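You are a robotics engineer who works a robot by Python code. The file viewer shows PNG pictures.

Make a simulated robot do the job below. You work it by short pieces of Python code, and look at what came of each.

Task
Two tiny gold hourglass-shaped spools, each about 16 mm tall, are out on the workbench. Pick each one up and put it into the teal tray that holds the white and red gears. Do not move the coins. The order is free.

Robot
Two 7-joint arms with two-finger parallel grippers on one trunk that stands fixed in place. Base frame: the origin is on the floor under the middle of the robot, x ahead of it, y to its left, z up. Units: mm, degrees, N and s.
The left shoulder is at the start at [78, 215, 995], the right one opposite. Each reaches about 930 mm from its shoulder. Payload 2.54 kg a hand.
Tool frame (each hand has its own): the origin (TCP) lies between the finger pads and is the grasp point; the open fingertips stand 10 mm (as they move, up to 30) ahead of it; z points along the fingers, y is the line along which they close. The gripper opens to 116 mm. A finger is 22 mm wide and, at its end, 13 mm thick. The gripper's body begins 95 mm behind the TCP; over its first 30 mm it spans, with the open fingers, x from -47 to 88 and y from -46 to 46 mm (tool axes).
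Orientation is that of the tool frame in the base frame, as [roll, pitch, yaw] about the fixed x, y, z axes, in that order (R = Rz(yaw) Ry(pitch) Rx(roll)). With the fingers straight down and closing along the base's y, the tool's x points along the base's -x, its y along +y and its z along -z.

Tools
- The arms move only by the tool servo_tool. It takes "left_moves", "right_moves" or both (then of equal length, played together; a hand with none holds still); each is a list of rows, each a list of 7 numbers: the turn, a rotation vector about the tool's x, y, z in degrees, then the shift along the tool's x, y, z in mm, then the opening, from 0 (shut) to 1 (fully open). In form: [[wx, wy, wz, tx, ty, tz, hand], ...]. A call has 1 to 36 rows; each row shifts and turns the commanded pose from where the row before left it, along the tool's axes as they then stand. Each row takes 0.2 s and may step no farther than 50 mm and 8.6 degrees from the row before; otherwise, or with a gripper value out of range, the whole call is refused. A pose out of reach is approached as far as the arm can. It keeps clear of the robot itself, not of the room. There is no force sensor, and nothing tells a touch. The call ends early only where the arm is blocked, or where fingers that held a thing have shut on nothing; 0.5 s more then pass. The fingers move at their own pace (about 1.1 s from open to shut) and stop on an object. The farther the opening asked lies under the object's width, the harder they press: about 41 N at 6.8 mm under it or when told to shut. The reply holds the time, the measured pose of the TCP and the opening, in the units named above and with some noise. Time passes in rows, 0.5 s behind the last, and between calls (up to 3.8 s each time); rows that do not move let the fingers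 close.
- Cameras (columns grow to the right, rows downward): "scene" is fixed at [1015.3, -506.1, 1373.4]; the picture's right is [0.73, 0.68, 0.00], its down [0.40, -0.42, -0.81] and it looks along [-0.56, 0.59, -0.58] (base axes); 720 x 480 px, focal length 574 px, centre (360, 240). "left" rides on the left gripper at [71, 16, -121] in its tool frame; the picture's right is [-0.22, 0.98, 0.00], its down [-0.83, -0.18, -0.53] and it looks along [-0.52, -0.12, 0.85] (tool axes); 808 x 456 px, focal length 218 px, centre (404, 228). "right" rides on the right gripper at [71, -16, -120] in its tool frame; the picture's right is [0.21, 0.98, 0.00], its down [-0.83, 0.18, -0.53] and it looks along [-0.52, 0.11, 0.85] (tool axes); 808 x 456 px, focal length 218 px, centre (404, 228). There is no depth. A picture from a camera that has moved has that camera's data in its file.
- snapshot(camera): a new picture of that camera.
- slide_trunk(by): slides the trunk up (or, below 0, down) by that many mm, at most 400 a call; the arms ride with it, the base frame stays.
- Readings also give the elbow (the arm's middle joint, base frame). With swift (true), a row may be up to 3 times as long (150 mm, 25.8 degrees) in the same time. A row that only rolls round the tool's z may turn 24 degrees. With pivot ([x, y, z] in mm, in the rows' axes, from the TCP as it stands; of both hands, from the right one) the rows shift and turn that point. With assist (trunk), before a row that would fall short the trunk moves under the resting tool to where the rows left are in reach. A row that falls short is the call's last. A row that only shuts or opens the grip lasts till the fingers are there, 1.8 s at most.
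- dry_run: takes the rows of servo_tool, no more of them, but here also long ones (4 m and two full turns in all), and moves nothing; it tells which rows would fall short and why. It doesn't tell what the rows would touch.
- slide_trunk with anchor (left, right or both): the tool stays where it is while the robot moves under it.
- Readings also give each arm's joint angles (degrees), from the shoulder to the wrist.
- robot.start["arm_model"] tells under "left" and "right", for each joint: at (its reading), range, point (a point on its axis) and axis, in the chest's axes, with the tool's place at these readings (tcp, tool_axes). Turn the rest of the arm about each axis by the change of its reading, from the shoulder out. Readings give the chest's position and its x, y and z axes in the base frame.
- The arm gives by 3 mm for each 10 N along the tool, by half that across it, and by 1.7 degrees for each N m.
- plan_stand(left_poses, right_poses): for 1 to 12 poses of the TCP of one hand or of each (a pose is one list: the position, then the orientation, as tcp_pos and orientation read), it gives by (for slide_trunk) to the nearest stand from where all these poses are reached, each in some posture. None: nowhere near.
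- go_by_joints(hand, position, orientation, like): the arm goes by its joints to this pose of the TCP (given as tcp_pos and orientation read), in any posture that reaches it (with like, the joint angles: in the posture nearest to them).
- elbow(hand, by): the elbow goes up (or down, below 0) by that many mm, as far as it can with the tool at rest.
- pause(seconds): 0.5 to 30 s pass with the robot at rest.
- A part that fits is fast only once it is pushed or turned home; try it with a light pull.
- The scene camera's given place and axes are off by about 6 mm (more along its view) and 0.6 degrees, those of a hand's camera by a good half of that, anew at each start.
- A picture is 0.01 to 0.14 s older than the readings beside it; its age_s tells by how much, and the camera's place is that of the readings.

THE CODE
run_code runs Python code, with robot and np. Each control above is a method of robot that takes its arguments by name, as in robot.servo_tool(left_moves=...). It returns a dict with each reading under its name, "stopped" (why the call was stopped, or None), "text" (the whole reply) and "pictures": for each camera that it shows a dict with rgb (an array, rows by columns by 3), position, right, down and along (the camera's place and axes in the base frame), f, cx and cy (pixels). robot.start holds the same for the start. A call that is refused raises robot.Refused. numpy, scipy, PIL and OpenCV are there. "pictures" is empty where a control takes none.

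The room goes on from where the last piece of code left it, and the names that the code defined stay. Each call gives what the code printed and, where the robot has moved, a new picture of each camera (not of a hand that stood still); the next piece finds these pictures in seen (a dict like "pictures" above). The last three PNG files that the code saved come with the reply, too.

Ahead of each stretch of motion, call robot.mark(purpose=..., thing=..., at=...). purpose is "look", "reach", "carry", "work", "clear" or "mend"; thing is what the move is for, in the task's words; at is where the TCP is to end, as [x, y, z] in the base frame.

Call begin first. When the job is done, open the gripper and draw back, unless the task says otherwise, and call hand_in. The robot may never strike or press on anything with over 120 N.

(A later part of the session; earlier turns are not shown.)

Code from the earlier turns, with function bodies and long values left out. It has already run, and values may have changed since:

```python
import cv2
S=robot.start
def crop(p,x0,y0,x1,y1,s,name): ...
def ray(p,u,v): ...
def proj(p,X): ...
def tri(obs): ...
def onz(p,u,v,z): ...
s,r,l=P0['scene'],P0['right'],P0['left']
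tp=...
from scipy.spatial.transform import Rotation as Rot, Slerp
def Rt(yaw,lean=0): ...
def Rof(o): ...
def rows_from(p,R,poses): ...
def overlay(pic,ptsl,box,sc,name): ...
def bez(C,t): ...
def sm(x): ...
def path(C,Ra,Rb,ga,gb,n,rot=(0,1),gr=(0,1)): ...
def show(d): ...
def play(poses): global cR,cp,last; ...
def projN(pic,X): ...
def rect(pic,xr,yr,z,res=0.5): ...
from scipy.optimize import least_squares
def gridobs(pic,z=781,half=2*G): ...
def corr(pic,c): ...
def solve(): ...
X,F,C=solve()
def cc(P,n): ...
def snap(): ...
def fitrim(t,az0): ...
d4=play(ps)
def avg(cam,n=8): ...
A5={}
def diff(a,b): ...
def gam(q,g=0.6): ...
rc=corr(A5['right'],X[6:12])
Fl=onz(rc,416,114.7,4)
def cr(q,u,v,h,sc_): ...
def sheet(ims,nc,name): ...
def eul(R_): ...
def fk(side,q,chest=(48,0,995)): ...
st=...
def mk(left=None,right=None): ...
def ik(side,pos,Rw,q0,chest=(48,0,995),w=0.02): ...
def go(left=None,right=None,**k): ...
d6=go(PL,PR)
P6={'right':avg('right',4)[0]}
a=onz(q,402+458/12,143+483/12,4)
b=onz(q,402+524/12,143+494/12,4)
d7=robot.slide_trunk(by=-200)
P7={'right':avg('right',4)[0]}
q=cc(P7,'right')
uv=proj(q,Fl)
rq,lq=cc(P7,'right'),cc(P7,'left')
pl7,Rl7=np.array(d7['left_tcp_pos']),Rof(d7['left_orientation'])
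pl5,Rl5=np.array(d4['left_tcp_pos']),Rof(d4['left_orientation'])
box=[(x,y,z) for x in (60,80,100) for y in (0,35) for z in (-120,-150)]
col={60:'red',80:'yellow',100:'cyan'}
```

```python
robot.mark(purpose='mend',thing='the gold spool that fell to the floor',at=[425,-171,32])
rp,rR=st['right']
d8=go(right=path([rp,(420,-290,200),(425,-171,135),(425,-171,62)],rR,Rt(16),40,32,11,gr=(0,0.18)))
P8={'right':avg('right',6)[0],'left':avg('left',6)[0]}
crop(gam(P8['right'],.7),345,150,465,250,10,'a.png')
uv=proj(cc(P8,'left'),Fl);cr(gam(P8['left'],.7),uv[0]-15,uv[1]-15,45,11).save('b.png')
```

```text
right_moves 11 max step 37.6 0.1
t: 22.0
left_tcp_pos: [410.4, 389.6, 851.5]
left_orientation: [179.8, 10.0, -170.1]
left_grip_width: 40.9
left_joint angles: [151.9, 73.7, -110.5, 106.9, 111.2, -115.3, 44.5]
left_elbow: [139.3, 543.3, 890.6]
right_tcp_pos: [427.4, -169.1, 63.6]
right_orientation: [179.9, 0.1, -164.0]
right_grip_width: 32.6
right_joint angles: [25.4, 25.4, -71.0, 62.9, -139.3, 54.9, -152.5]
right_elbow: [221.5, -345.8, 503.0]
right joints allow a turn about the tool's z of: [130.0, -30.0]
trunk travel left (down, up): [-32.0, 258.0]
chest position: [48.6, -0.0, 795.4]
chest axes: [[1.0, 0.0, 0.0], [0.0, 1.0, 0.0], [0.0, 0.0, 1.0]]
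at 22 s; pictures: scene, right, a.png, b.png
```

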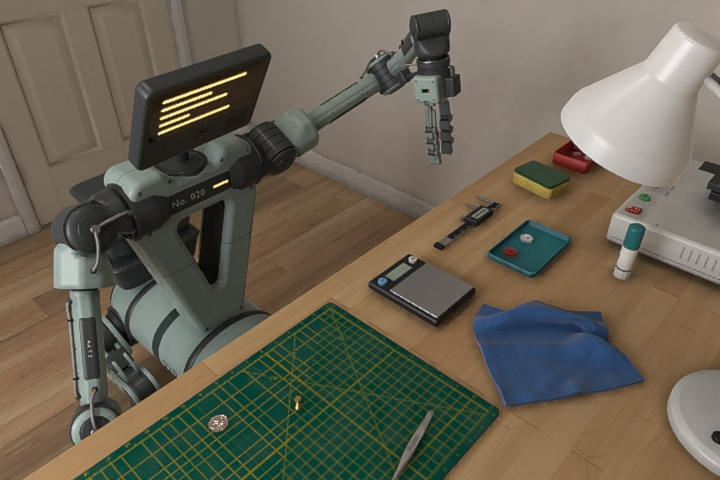

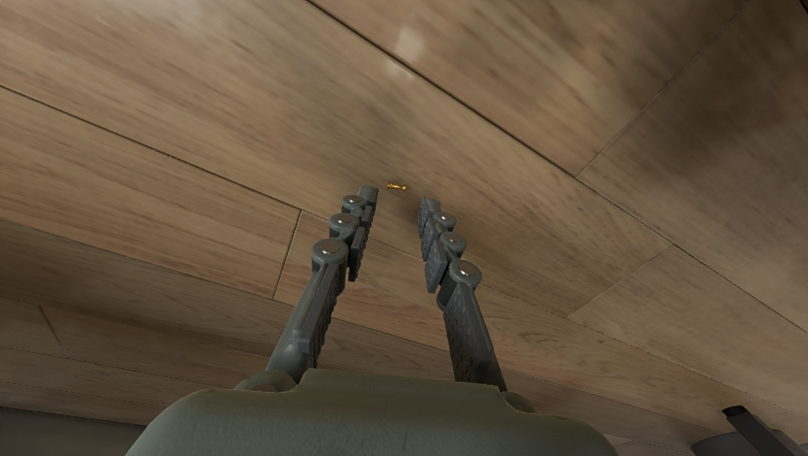

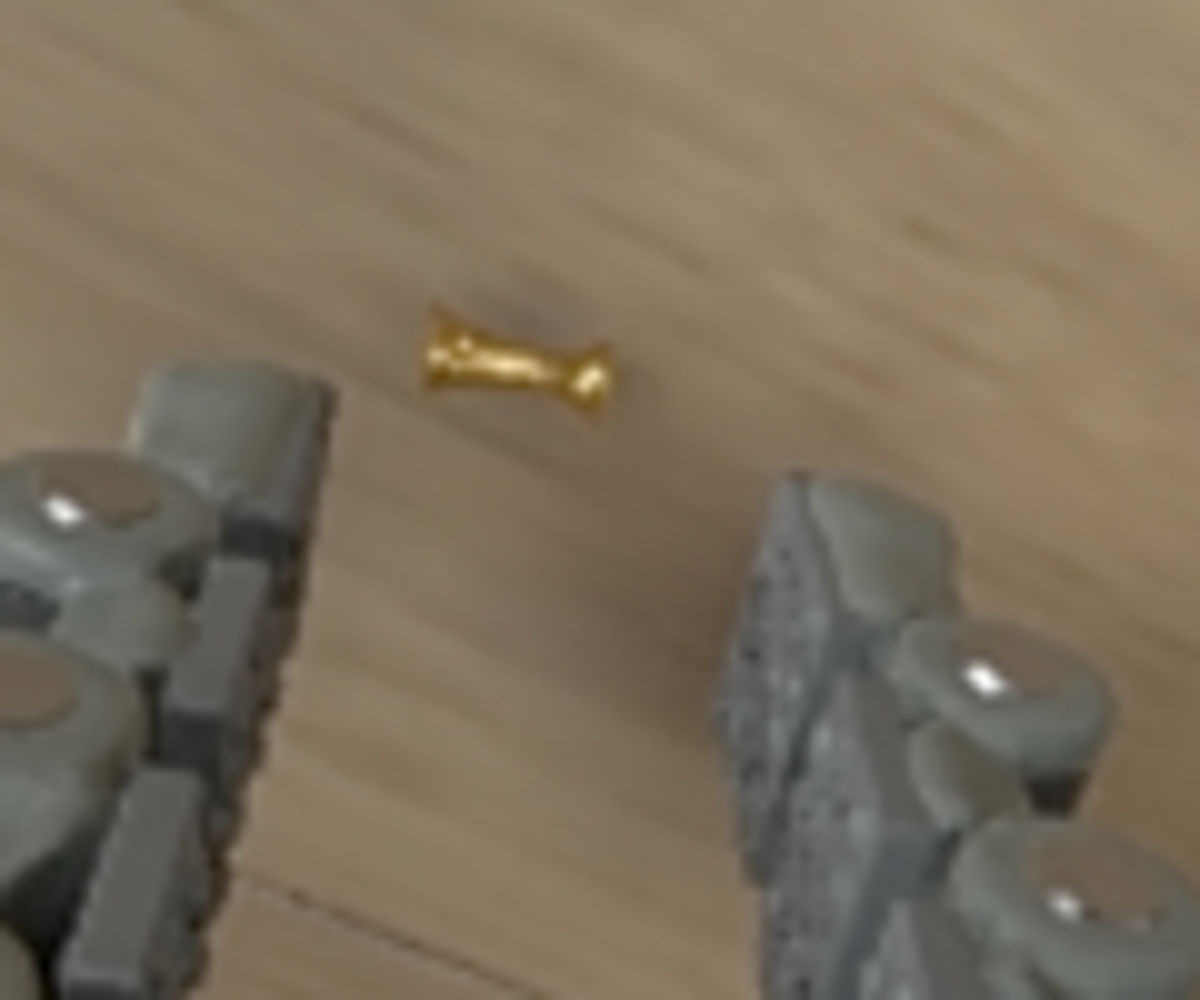

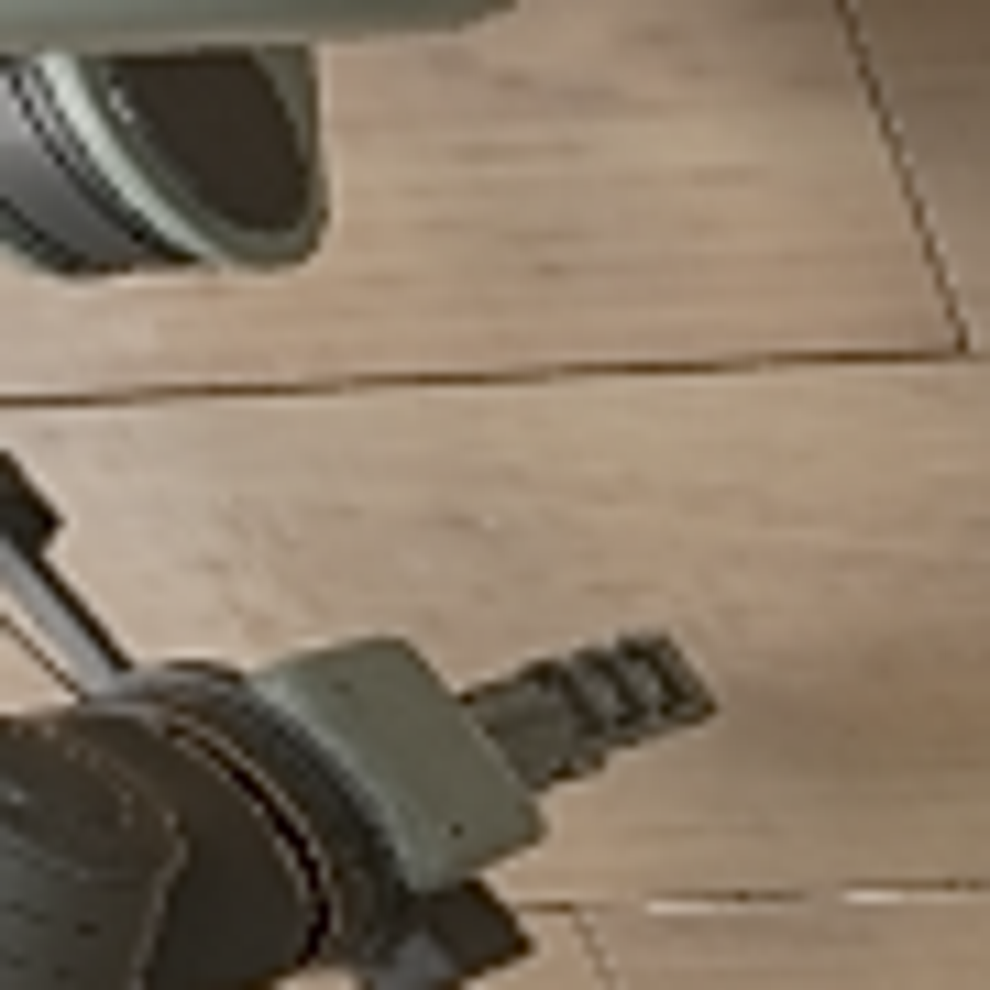

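```python
def camtool(side,lst):
    ps=[];As=[]
    for pic,d in lst:
        pp=np.array(d[side+'_tcp_pos']);RR=Rof(d[side+'_orientation'])
        ps.append(RR.T@(np.array(pic['position'])-pp));As.append(RR.T@np.array([pic['right'],pic['down'],pic['along']]).T)
    print(np.round(ps,1))
    A=Rot.from_matrix(As).mean().as_matrix()
    return dict(position=np.mean(ps,0),right=A[:,0],down=A[:,1],along=A[:,2],f=pic['f'],cx=pic['cx'],cy=pic['cy'])
TR0=camtool('right',[(r,S),(A5['right'],d4),(P6['right'],d6),(P7['right'],d7),(P8['right'],d8)])
fo=[((10.3,-16.3,30),(345+33.5,150+38.8)),((10.3,16.3,30),(345+78.2,150+47.5)),((-10.3,16.3,30),(345+71.8,150+71.2)),
    ((10.3,58,10),(460+208/8,210+95/8)),((-10.3,58,10),(460+105/8,210+288/8))]
for T in (TR0,corr(TR0,X[6:12])): print([(proj(T,a)-b).round(1).tolist() for a,b in fo])
def f(c): 
    T=corr(TR0,c);return np.r_[np.concatenate([(proj(T,a)-b)/.6 for a,b in fo]),c/[2.5,2.5,4,.3,.3,.3]]
cR_=least_squares(f,np.zeros(6)).x;TR=corr(TR0,cR_);print(cR_.round(2),TR['position'].round(1),[(proj(TR,a)-b).round(1).tolist() for a,b in fo])
for T in (TR,corr(TR0,X[6:12])):
    a=onz(T,345+42.7,150+35.0,63.6-3.7);b=onz(T,345+61.0,150+38.0,63.6-3.7)
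    print(a,b,(a+b)/2,np.linalg.norm(a-b),np.degrees(np.arctan2(b[0]-a[0],b[1]-a[1])))
```

```text
[[  71.8  -16.9 -122.9]
 [  71.8  -16.9 -122.6]
 [  72.   -14.3 -120.8]
 [  72.1  -15.1 -120.8]
 [  72.   -16.1 -120.6]]
[[7.0, -1.9], [5.0, -1.8], [4.4, -2.3], [2.6, -2.6], [4.0, -3.4]]
[[0.4, -1.1], [-0.0, -1.1], [-0.4, -0.9], [-0.6, -1.5], [0.7, -1.6]]
[ 3.77 -1.97  5.19  0.05  0.13  0.07] [  71.7  -11.9 -116.1] [[0.5, -0.3], [0.1, 0.0], [-0.4, 0.1], [-0.6, 0.1], [0.6, -0.1]]
[  2.5 -10.5  59.9] [ 3.2  5.3 59.9] [ 2.85 -2.6  59.9 ] 15.815498727514097 2.536761738159985
[  1.9 -10.1  59.9] [ 2.4  5.7 59.9] [ 2.15 -2.2  59.9 ] 15.807909412695912 1.8125526855155916
at 22 s; pictures: none, as the robot has not moved
```

```python
st['right']=[np.array(d8['right_tcp_pos']),Rt(16)]
rp,rR=st['right'];g=rp+rR@np.array([2.7,-2.5,32.4]);print(g)
robot.mark(purpose='mend',thing='the gold spool that fell to the floor',at=g.round(1).tolist())
d9=go(right=path([rp,g+[0,0,18],g],rR,Rt(18.2),32,32,5))
P9={'right':avg('right',6)[0]}
w=d9['right_grip_width']/2
overlay({**TR,'rgb':gam(P9['right'],.7)['rgb']},[((x,y,30),'red') for x in(-10.3,0,10.3) for y in(-w,w)]+[((0,y,d9['right_tcp_pos'][2]-3.7),'cyan') for y in (-8,8)],(355,165,455,245),12,'a.png')
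```

```text
[ 425.49368681 -172.2473751    31.2       ]
right_moves 5 max step 9.7 0.7
t: 23.4
left_tcp_pos: [410.4, 389.6, 851.7]
left_orientation: [179.8, 10.0, -170.1]
left_grip_width: 40.9
left_joint angles: [151.9, 73.6, -110.4, 106.7, 111.2, -115.3, 44.5]
left_elbow: [139.3, 543.3, 890.6]
right_tcp_pos: [425.7, -172.2, 29.4]
right_orientation: [179.8, 0.0, -162.1]
right_grip_width: 32.6
right_joint angles: [27.2, 21.7, -75.9, 53.0, -135.4, 48.4, -156.3]
right_elbow: [234.5, -326.1, 500.4]
right joints allow a turn about the tool's z of: [140.0, -20.0]
trunk travel left (down, up): [-32.0, 258.0]
chest position: [48.6, -0.0, 794.8]
chest axes: [[1.0, 0.0, 0.0001], [0.0, 1.0, 0.0], [-0.0001, 0.0, 1.0]]
at 23 s; pictures: scene, right, a.png
```

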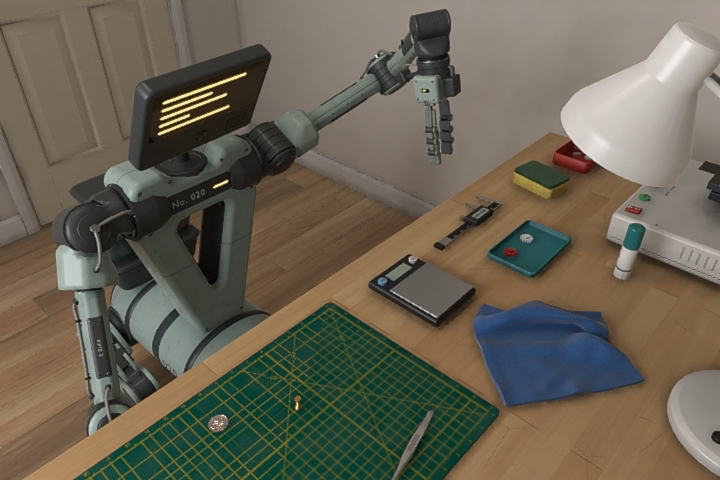

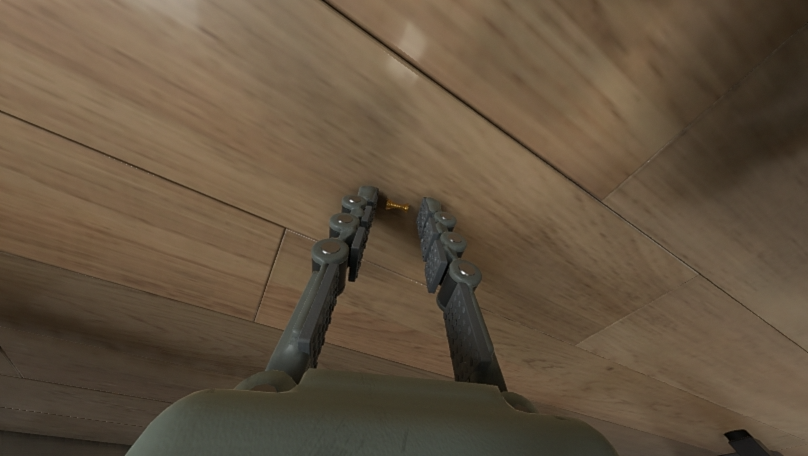

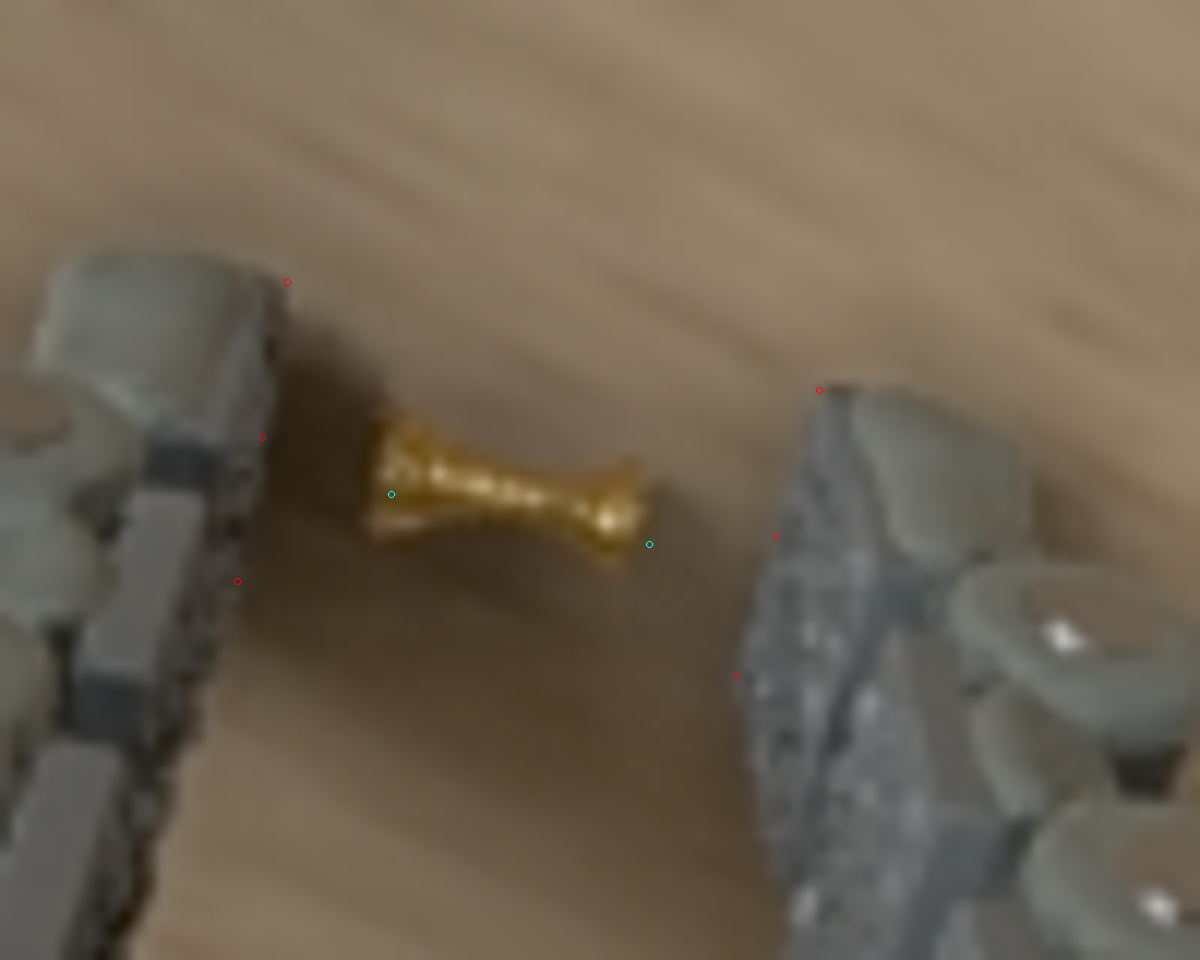

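```python
rp,rR=st['right']
d10=go(right=[(rp+[0,0,-1.5],rR,24)])
P10={'right':avg('right',6)[0]}
def world(T,pp,RR,rgb): return dict(position=pp+RR@T['position'],right=RR@T['right'],down=RR@T['down'],along=RR@T['along'],f=T['f'],cx=T['cx'],cy=T['cy'],rgb=rgb)
from scipy.ndimage import map_coordinates
mask=np.ones((456,808),np.uint8)
cv2.fillPoly(mask,[np.array([(335,175),(465,190),(500,260),(530,380),(620,410),(640,456),(110,456),(150,385),(245,355),(300,230)])],0)
mask[:6]=0;mask[-6:]=0;mask[:,:6]=0;mask[:,-6:]=0
def hp(rgb,s1=0.8,s2=5):
    g=np.log(np.asarray(rgb,dtype=np.float32)[...,0]+8);return cv2.GaussianBlur(g,(0,0),s1)-cv2.GaussianBlur(g,(0,0),s2)
def relmove(T,rgb0,p0,R0_,rgb1,p1_,R1_,z,rad=170,sel=None,sig=(2,0.8)):
    # photometric fit of the second TCP pose against the first, over a flat surface at height z
    vv,uu=np.nonzero(mask);k=np.random.RandomState(0).choice(len(uu),60000,replace=False);uu,vv=uu[k],vv[k]
    c0=world(T,p0,R0_,None);D=c0['along']+np.outer((uu+.5-T['cx'])/T['f'],c0['right'])+np.outer((vv+.5-T['cy'])/T['f'],c0['down'])
    W=c0['position']+D*((z-c0['position'][2])/D[:,2])[:,None];ok=(D[:,2]<0)&(np.linalg.norm(W[:,:2]-p0[:2],axis=1)<rad)
    if sel: ok&=sel(W)
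    u,v=projN(world(T,p1_,R1_,None),W);ok&=map_coordinates(mask,[v,u],order=0)>0
    W,uu,vv=W[ok],uu[ok],vv[ok];x=np.zeros(6)
    for s1 in sig:
        a,b=hp(rgb0,s1,5*s1),hp(rgb1,s1,5*s1)
        def f(x):
            u,v=projN(world(T,p1_+x[:3],Rot.from_rotvec(x[3:],degrees=True).as_matrix()@R1_,None),W)
            return map_coordinates(b,[v-.5,u-.5],order=1)-a[vv,uu]
        def J(x): return np.stack([(f(x+h)-f(x-h))/(2*h.sum()) for h in np.diag([.15,.15,.15,.05,.05,.05])],1)
        so=least_squares(f,x,jac=J,loss='soft_l1',f_scale=0.02,max_nfev=40);x=so.x
    print('n',len(W),'rms',np.std(so.fun).round(4),'signal',np.std(a[vv,uu]).round(4),'move',(p1_+x[:3]-p0).round(2),'extra rot',x[3:].round(2))
    return p1_+x[:3],Rot.from_rotvec(x[3:],degrees=True).as_matrix()@R1_
def po(d,sd='right'): return np.array(d[sd+'_tcp_pos']),Rof(d[sd+'_orientation'])
relmove(TR,P9['right']['rgb'],*po(d9),P10['right']['rgb'],*po(d9),0)
relmove(TR,P8['right']['rgb'],*po(d8),P9['right']['rgb'],*po(d9),0)
w=d10['right_grip_width']/2
overlay({**TR,'rgb':gam(P10['right'],.7)['rgb']},[((x,y,30),'red') for x in(-10.3,0,10.3) for y in(-w,w)]+[((0,y,26.3),'cyan') for y in (-8,8)],(355,165,455,245),12,'a.png')
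```

```text
right_moves 1 max step 1.5 0.0
t: 24.1
left_tcp_pos: [411.0, 389.6, 851.0]
left_orientation: [179.8, 10.0, -170.1]
left_grip_width: 40.9
left_joint angles: [151.9, 73.7, -110.4, 106.8, 111.2, -115.3, 44.5]
left_elbow: [139.3, 543.3, 890.6]
right_tcp_pos: [426.6, -173.6, 29.6]
right_orientation: [-180.0, 0.0, -161.8]
right_grip_width: 22.5
right_joint angles: [27.2, 21.5, -76.1, 52.8, -135.7, 48.4, -156.4]
right_elbow: [235.4, -324.3, 497.9]
right joints allow a turn about the tool's z of: [140.0, -20.0]
trunk travel left (down, up): [-32.0, 258.0]
chest position: [48.4, 0.1, 794.8]
chest axes: [[1.0, 0.0, 0.0004], [0.0, 1.0, -0.0002], [-0.0004, 0.0002, 1.0]]
n 25793 rms 0.0058 signal 0.05 move [ 0.94 -1.71 -0.5 ] extra rot [-0.3  -0.1   0.32]
n 18032 rms 0.0089 signal 0.0491 move [ -1.42  -2.09 -32.04] extra rot [ 0.04 -0.05 -0.06]
at 24 s; pictures: scene, right, a.png
```

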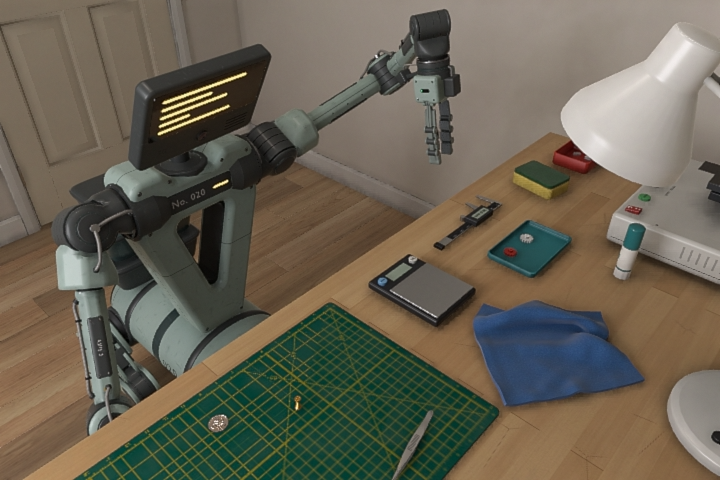

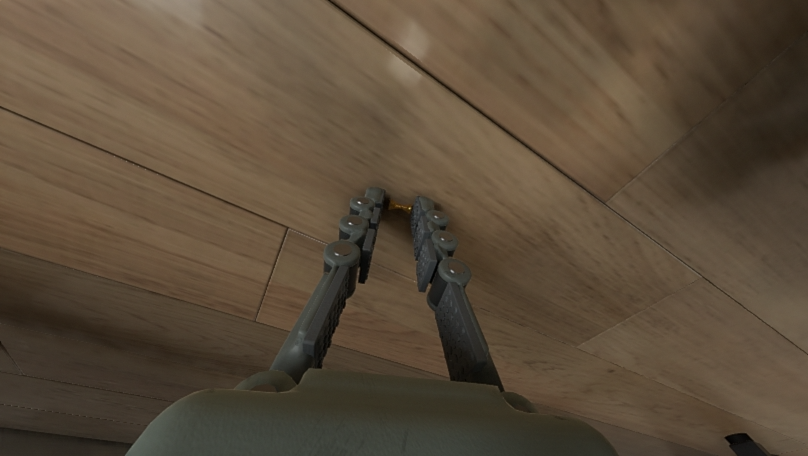

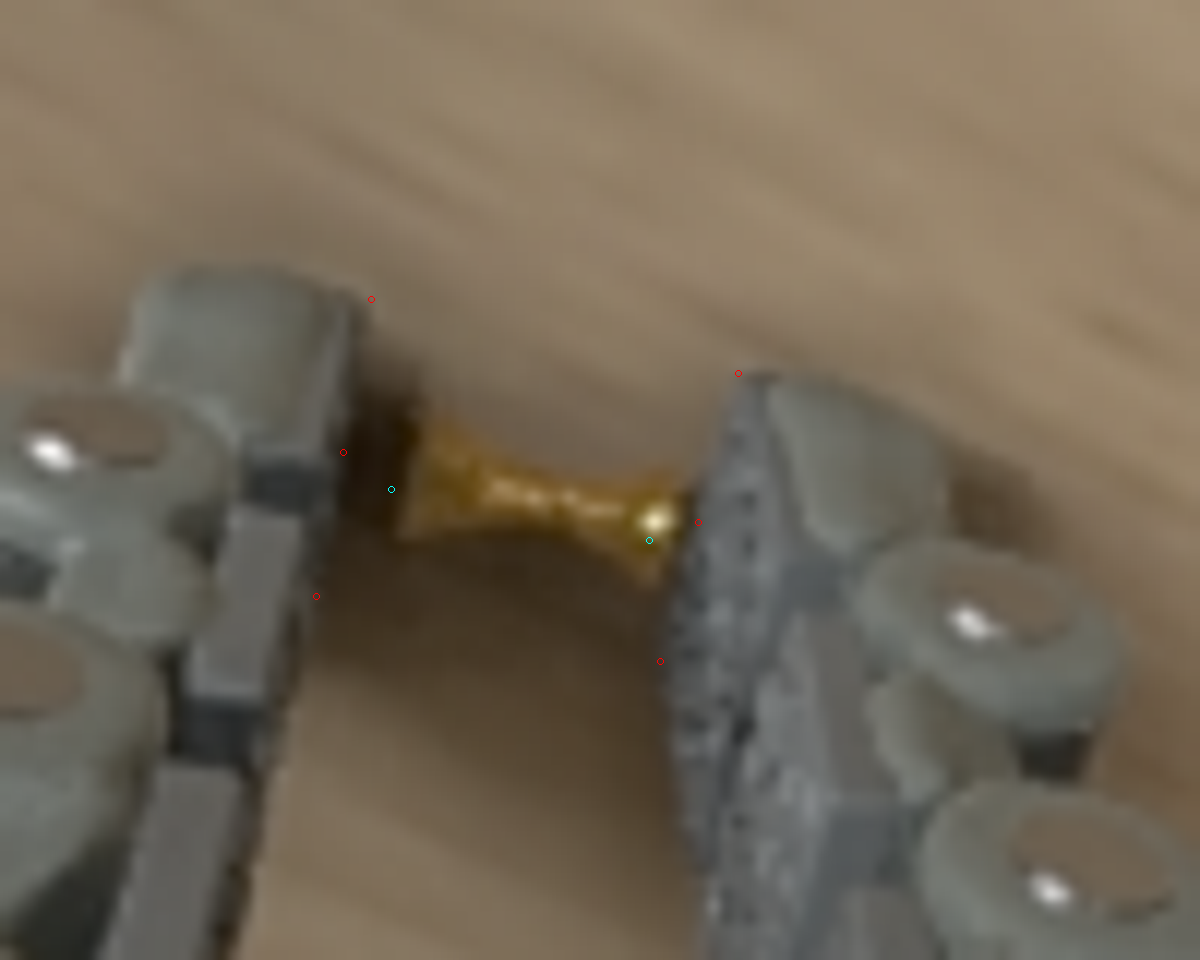

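```python
rp,rR=st['right']
d11=go(right=[(rp+[0,0,1.0],rR,24),(rp+[0,0,1.0],rR,12.2)])
P11={'right':avg('right',6)[0]}
relmove(TR,P10['right']['rgb'],*po(d10),P11['right']['rgb'],*po(d10),0)
crop(gam(P11['right'],.6),355,165,455,245,12,'a.png')
```

```text
right_moves 2 max step 1.0 0.0
t: 25.0
left_tcp_pos: [411.1, 389.5, 851.2]
left_orientation: [179.8, 10.0, -170.1]
left_grip_width: 40.9
left_joint angles: [151.9, 73.6, -110.4, 106.8, 111.2, -115.3, 44.5]
left_elbow: [139.3, 543.3, 890.6]
right_tcp_pos: [424.5, -171.7, 29.0]
right_orientation: [179.9, 0.1, -161.8]
right_grip_width: 16.1
right_joint angles: [27.0, 21.7, -76.2, 53.3, -136.0, 48.3, -155.8]
right_elbow: [234.3, -326.3, 499.8]
right joints allow a turn about the tool's z of: [140.0, -20.0]
trunk travel left (down, up): [-32.0, 258.0]
chest position: [48.5, -0.0, 794.8]
chest axes: [[1.0, 0.0, 0.0001], [0.0, 1.0, 0.0], [-0.0001, 0.0, 1.0]]
n 25749 rms 0.0058 signal 0.0504 move [-2.17  1.95 -0.29] extra rot [ 0.07 -0.09 -0.03]
at 25 s; pictures: scene, right, a.png
```

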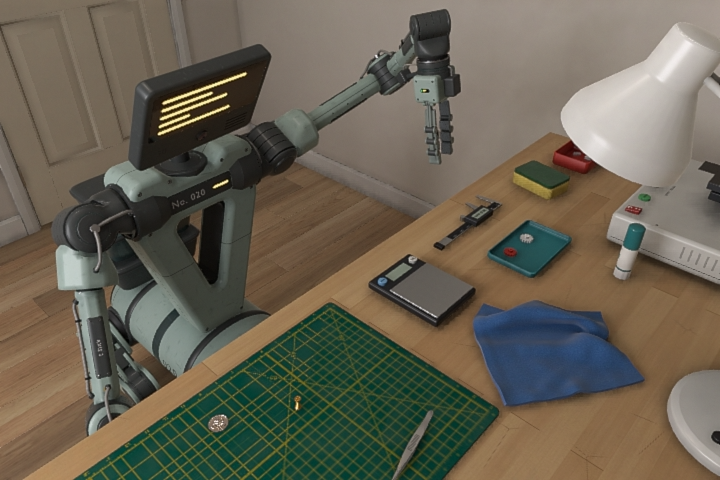

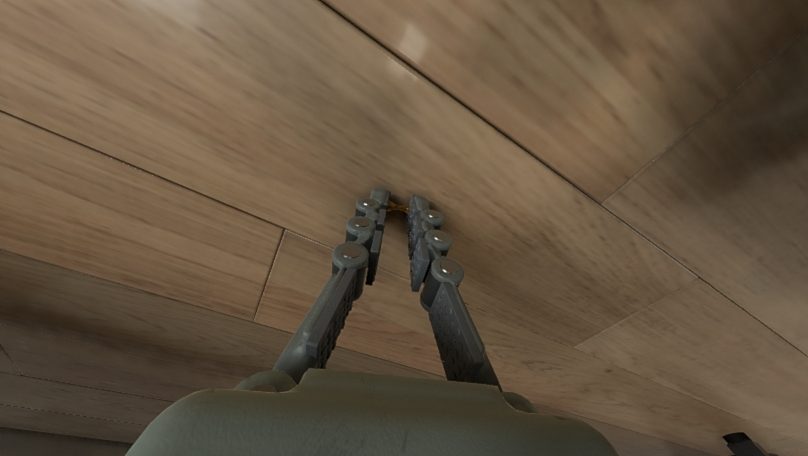

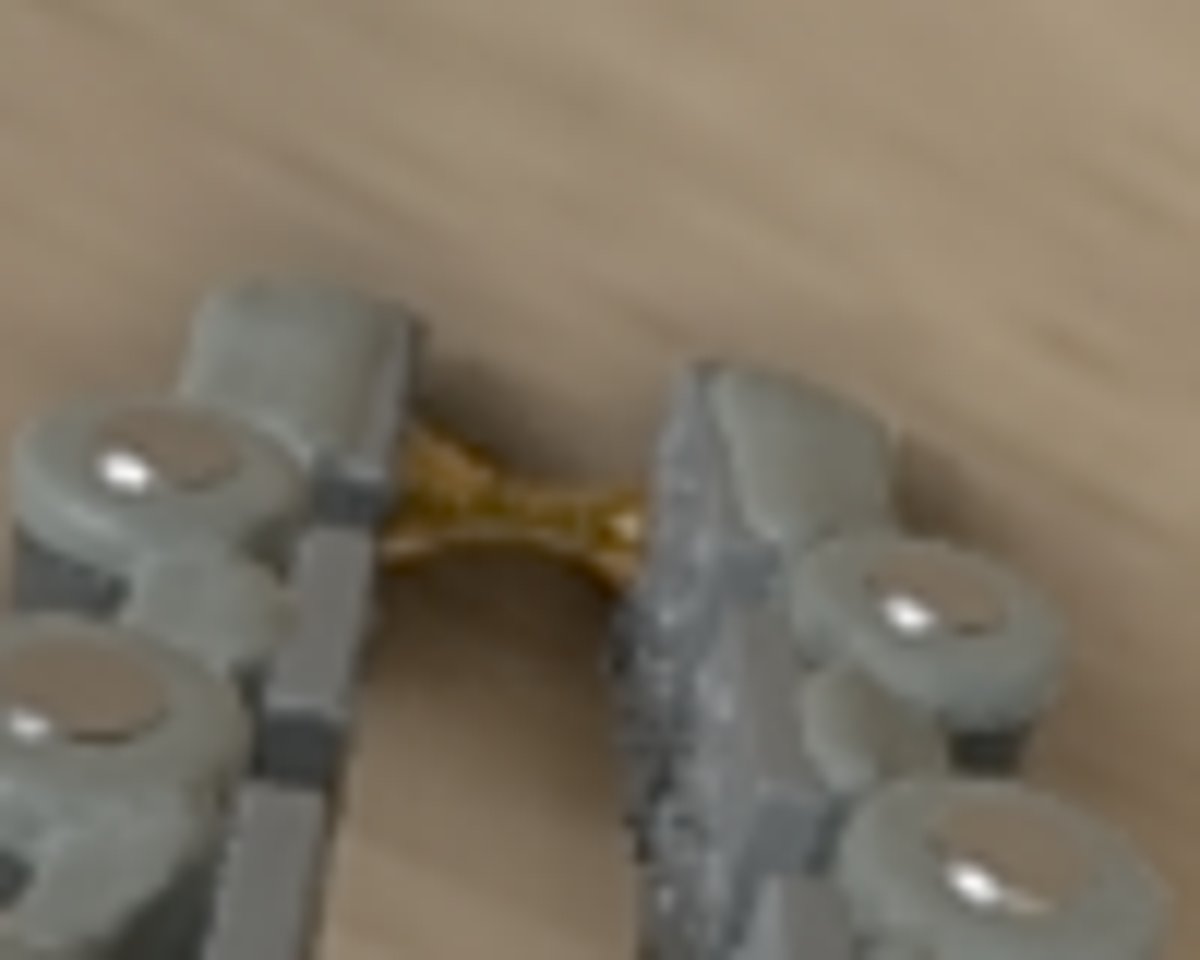

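```python
rp,rR=st['right']
robot.mark(purpose='mend',thing='the fallen gold spool, up from the floor',at=[350,-330,330])
d12=go(right=path([rp,rp+[0,0,20]],rR,rR,12.2,12.2,6))
P12={'right':avg('right',6)[0]}
sheet([cr(gam(q,0.6),400,208,25,12) for q in (P11['right'],P12['right'])],2,'a.png')
```

```text
right_moves 6 max step 4.8 0.0
t: 26.5
left_tcp_pos: [411.2, 389.5, 851.1]
left_orientation: [179.8, 10.0, -170.1]
left_grip_width: 40.9
left_joint angles: [151.9, 73.6, -110.4, 106.8, 111.2, -115.3, 44.5]
left_elbow: [139.3, 543.3, 890.6]
right_tcp_pos: [424.3, -172.5, 51.1]
right_orientation: [-179.9, 0.2, -161.9]
right_grip_width: 16.1
right_joint angles: [27.4, 24.9, -76.4, 60.0, -136.9, 51.3, -153.1]
right_elbow: [230.3, -343.3, 510.5]
right joints allow a turn about the tool's z of: [150.0, -30.0]
trunk travel left (down, up): [-32.0, 258.0]
chest position: [48.6, -0.0, 794.8]
chest axes: [[1.0, 0.0, 0.0], [0.0, 1.0, 0.0], [0.0, 0.0, 1.0]]
at 27 s; pictures: scene, right, a.png
```

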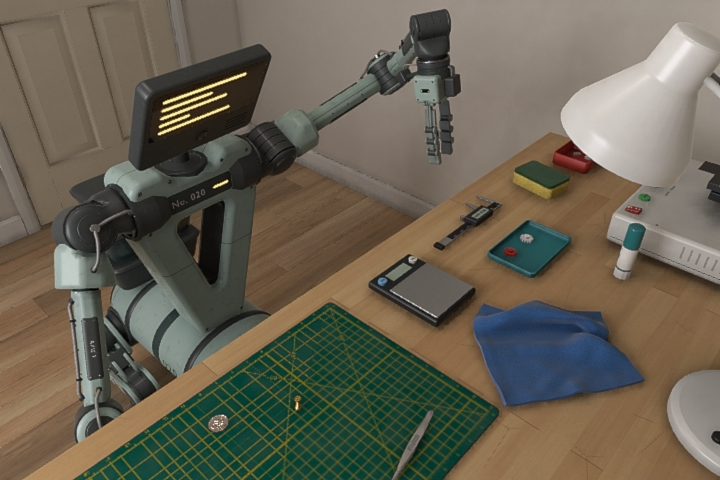

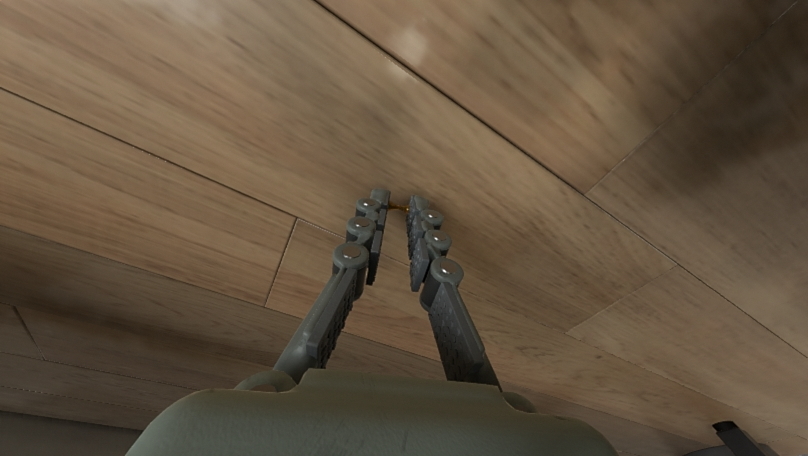

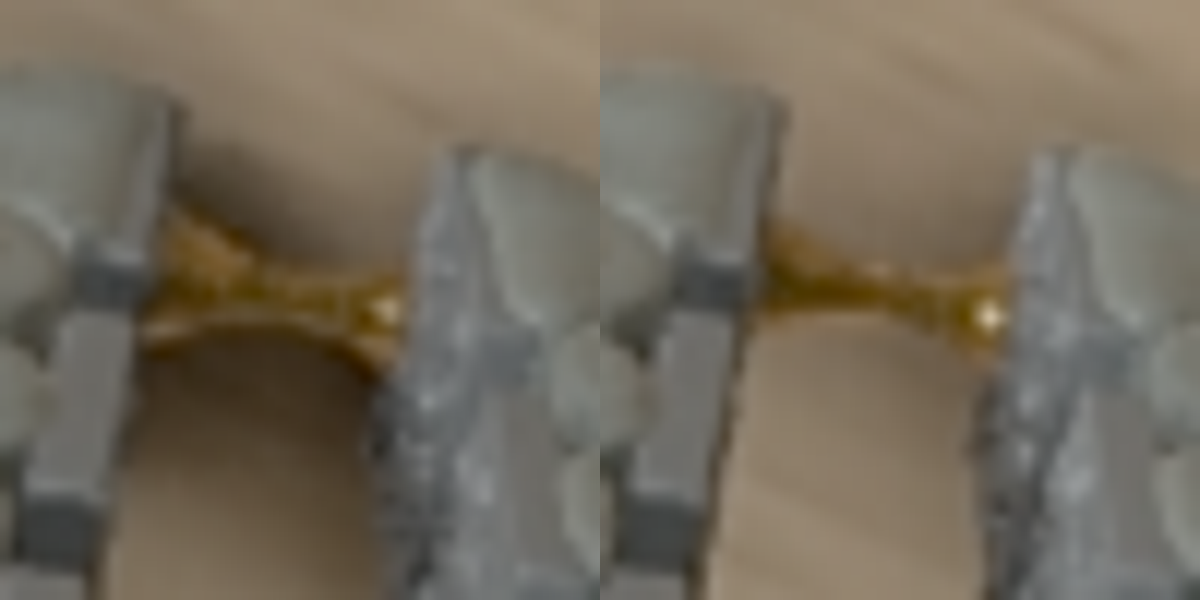

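```python
robot.mark(purpose='mend',thing='the fallen gold spool, up from the floor',at=[424,-172,251])
d13=robot.slide_trunk(by=200);print(d13['text'])
for sd in st: st[sd]=list(po(d13,sd))
P13={'right':avg('right',4)[0],'left':avg('left',4)[0]}
sheet([cr(gam(q,0.6),400,208,25,12) for q in (P12['right'],P13['right'])],2,'a.png')
cm={id(s):C[0],id(r):C[1],id(l):C[2]}
for k,o in tp.items(): print(k,*tri([(cm[id(a)],u,v) for a,u,v in o]))
def tcp_for(c,R_,zlow):
    # TCP so that the spool (tool 0,0,26) is over c and the lowest pad corner is at zlow
    t=np.array([c[0],c[1],0.])-R_@np.array([0,0,26.]);t[2]=zlow-(R_@np.array([11,0,29.5]))[2];return t
rp,rR=st['right']
for c,yw,ln in (((694,267),35,26),((694,267),35,29),((694,267),35,32),((694,267),25,32),((695,320),35,38),((695,320),35,43),((695,320),40,38)):
    R_=Rt(yw,ln);t=tcp_for(c,R_,783)
    ps=path([rp,(350,-330,420),(300,-400,800),(330,-300,1000),(560,40,900),t+[-15,-20,70],t+[0,0,28]],rR,R_,12.2,12.2,35,rot=(0.4,0.95))+[(t,R_,12.2)]
    print(c,yw,ln,t.round(),robot.dry_run(**mk(right=ps))['text'])
print([q.round().tolist() for q,_,_ in ps])
```

```text
t: 29.5
left_tcp_pos: [410.1, 389.6, 1050.8]
left_orientation: [179.8, 9.9, -170.1]
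left_grip_width: 40.9
left_joint angles: [152.4, 73.5, -111.0, 106.7, 111.3, -115.2, 44.4]
left_elbow: [138.4, 545.4, 1095.4]
right_tcp_pos: [424.8, -172.3, 249.4]
right_orientation: [-180.0, 0.2, -161.8]
right_grip_width: 16.1
right_joint angles: [27.3, 24.9, -76.2, 60.1, -137.0, 51.4, -153.1]
right_elbow: [230.0, -345.1, 708.8]
trunk travel left (down, up): [-232.0, 58.0]
chest position: [46.2, -0.3, 994.6]
chest axes: [[1.0, 0.0, 0.0001], [0.0, 1.0, 0.0], [-0.0001, 0.0, 1.0]]
c_near_right [642.8 216.8 787.1] [2.7 2.7 0.1]
c_near_left [641.7 352.4 789.1] [0.6 0.6]
c_far_left [724.5 353.2 790.1] [0.4 0.4]
c_far_right [725.4 217.4 790.3] [0.8 0.8]
red [666.2 249.7 786.2] [0.4 0.3 0.3]
white [665.9 303.4 786.7] [0.9 1.1 1. ]
right_moves 36 max step 52.4 2.4
(694, 267) 35 26 [685. 260. 814.] every row is in reach
right_moves 36 max step 52.4 2.6
(694, 267) 35 29 [684. 260. 814.] every row is in reach
right_moves 36 max step 52.3 2.8
(694, 267) 35 32 [683. 259. 814.] every row is in reach
right_moves 36 max step 52.4 2.5
(694, 267) 25 32 [682. 261. 814.] every row is in reach
right_moves 36 max step 54.1 3.2
(695, 320) 35 38 [682. 311. 813.] every row is in reach
right_moves 36 max step 54.1 3.6
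(695, 320) 35 43 [680. 310. 812.] every row is in reach
right_moves 36 max step 54.1 3.4
(695, 320) 40 38 [683. 310. 813.] every row is in reach
[[424.0, -174.0, 252.0], [421.0, -180.0, 258.0], [417.0, -189.0, 268.0], [411.0, -200.0, 283.0], [405.0, -213.0, 303.0], [398.0, -227.0, 326.0], [390.0, -242.0, 355.0], [382.0, -257.0, 387.0], [375.0, -271.0, 424.0], [367.0, -284.0, 464.0], [361.0, -294.0, 508.0], [357.0, -301.0, 555.0], [354.0, -304.0, 605.0], [354.0, -301.0, 656.0], [359.0, -291.0, 707.0], [369.0, -271.0, 756.0], [384.0, -242.0, 799.0], [403.0, -205.0, 833.0], [426.0, -164.0, 859.0], [451.0, -119.0, 876.0], [476.0, -74.0, 887.0], [500.0, -30.0, 893.0], [524.0, 14.0, 895.0], [547.0, 56.0, 895.0], [569.0, 96.0, 893.0], [590.0, 133.0, 889.0], [608.0, 168.0, 885.0], [625.0, 200.0, 879.0], [640.0, 228.0, 874.0], [653.0, 253.0, 868.0], [664.0, 274.0, 861.0], [672.0, 291.0, 855.0], [678.0, 302.0, 849.0], [682.0, 308.0, 843.0], [683.0, 310.0, 841.0], [683.0, 310.0, 813.0]]
at 29 s; pictures: scene, right, left, a.png
```

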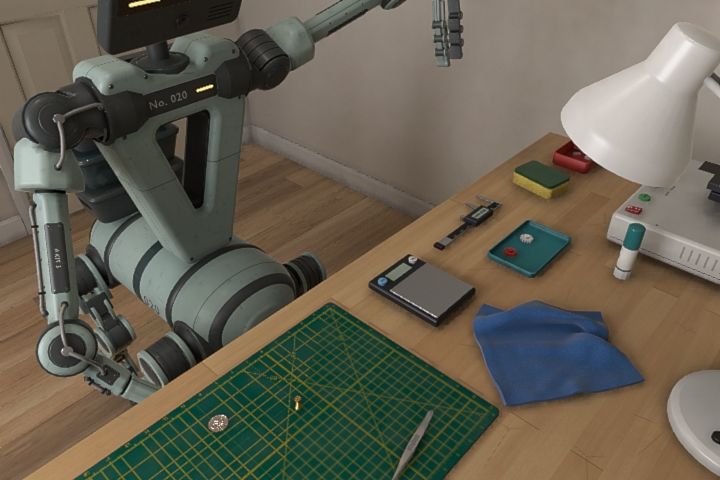

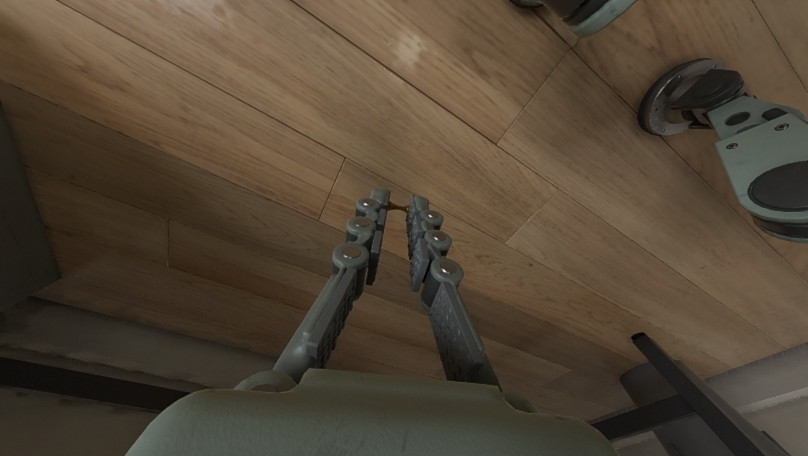

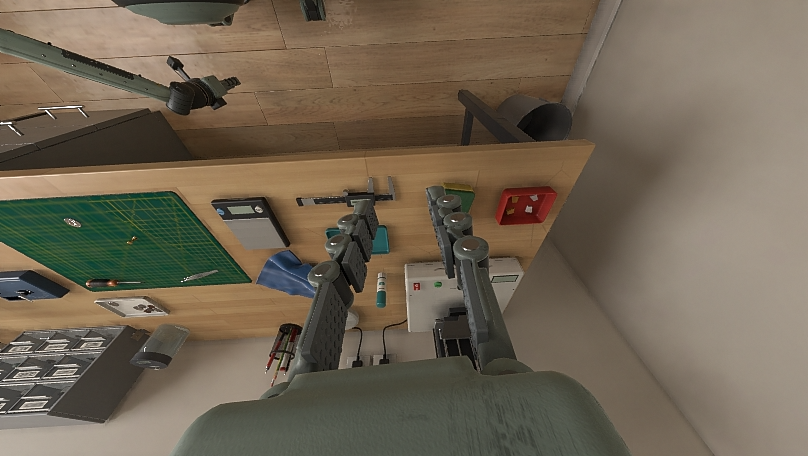

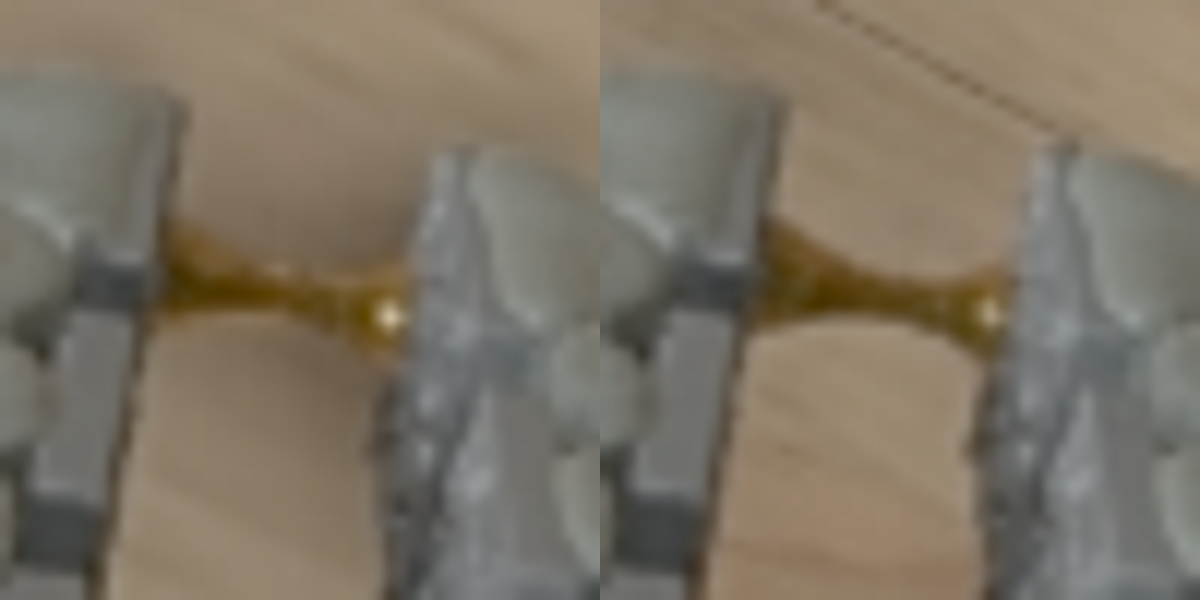

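```python
def path2(C_,Ra,Rb,ga,gb,n,rot=(0,1),gr=(0,1),ramp=0.25):
    ts=np.linspace(0,1,600);Q=np.array([bez(C_,t) for t in ts]);L=np.r_[0,np.cumsum(np.linalg.norm(np.diff(Q,axis=0),axis=1))]
    v=np.sin(np.pi/2*np.clip(np.minimum(ts,1-ts)/ramp,0,1));sp_=np.cumsum(v);sp_/=sp_[-1]
    sl=Slerp([0,1],Rot.from_matrix([Ra,Rb]));out=[]
    for i in range(1,n+1):
        x=i/n;q=bez(C_,np.interp(np.interp(x,ts,sp_)*L[-1],L,ts))
        out.append((q,sl(sm((x-rot[0])/(rot[1]-rot[0]))).as_matrix(),ga+(gb-ga)*np.clip((x-gr[0])/(gr[1]-gr[0]),0,1)))
    return out
def plan(ln):
    R_=Rt(35,ln);t=tcp_for((694,267),R_,783)
    return path2([rp,(350,-330,420),(300,-400,800),(330,-300,1000),(560,40,900),t+[-15,-20,70],t+[0,0,26]],rR,R_,12.2,12.2,35,rot=(0.4,0.95)),t,R_
ps,t1,Rp=plan(26)
dr=robot.dry_run(**mk(right=ps+[(t1,Rp,12.2)]))['text'];print(dr)
if dr.startswith('every'):
    robot.mark(purpose='carry',thing='the first gold spool, to the teal tray',at=t1.round(1).tolist())
    d14=go(right=ps)
    P14={c:avg(c,5)[0] for c in('right','left','scene')}
    crop(gam(P14['right'],.7),290,110,510,290,6,'a.png');crop(gam(P14['scene'],.7),470,180,600,290,9,'b.png');crop(gam(P14['left'],.7),300,180,420,280,9,'c.png')
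```

```text
right_moves 36 max step 42.8 2.4
every row is in reach
right_moves 35 max step 42.8 2.4
t: 36.9
left_tcp_pos: [410.1, 389.6, 1051.3]
left_orientation: [179.8, 10.0, -170.1]
left_grip_width: 40.9
left_joint angles: [152.3, 73.7, -111.0, 106.9, 111.3, -115.1, 44.4]
left_elbow: [139.3, 547.7, 1097.1]
right_tcp_pos: [686.7, 258.5, 839.5]
right_orientation: [179.9, 26.0, -145.2]
right_grip_width: 16.1
right_joint angles: [92.7, -21.5, -81.1, 34.4, -104.4, 72.4, -158.1]
right_elbow: [396.2, -70.0, 1014.4]
right joints allow a turn about the tool's z of: [330.0, -10.0]
trunk travel left (down, up): [-232.0, 58.0]
chest position: [47.6, 0.8, 996.3]
chest axes: [[1.0, 0.0, 0.0001], [0.0, 1.0, 0.0], [-0.0001, 0.0, 1.0]]
at 37 s; pictures: scene, right, a.png, b.png, c.png
```

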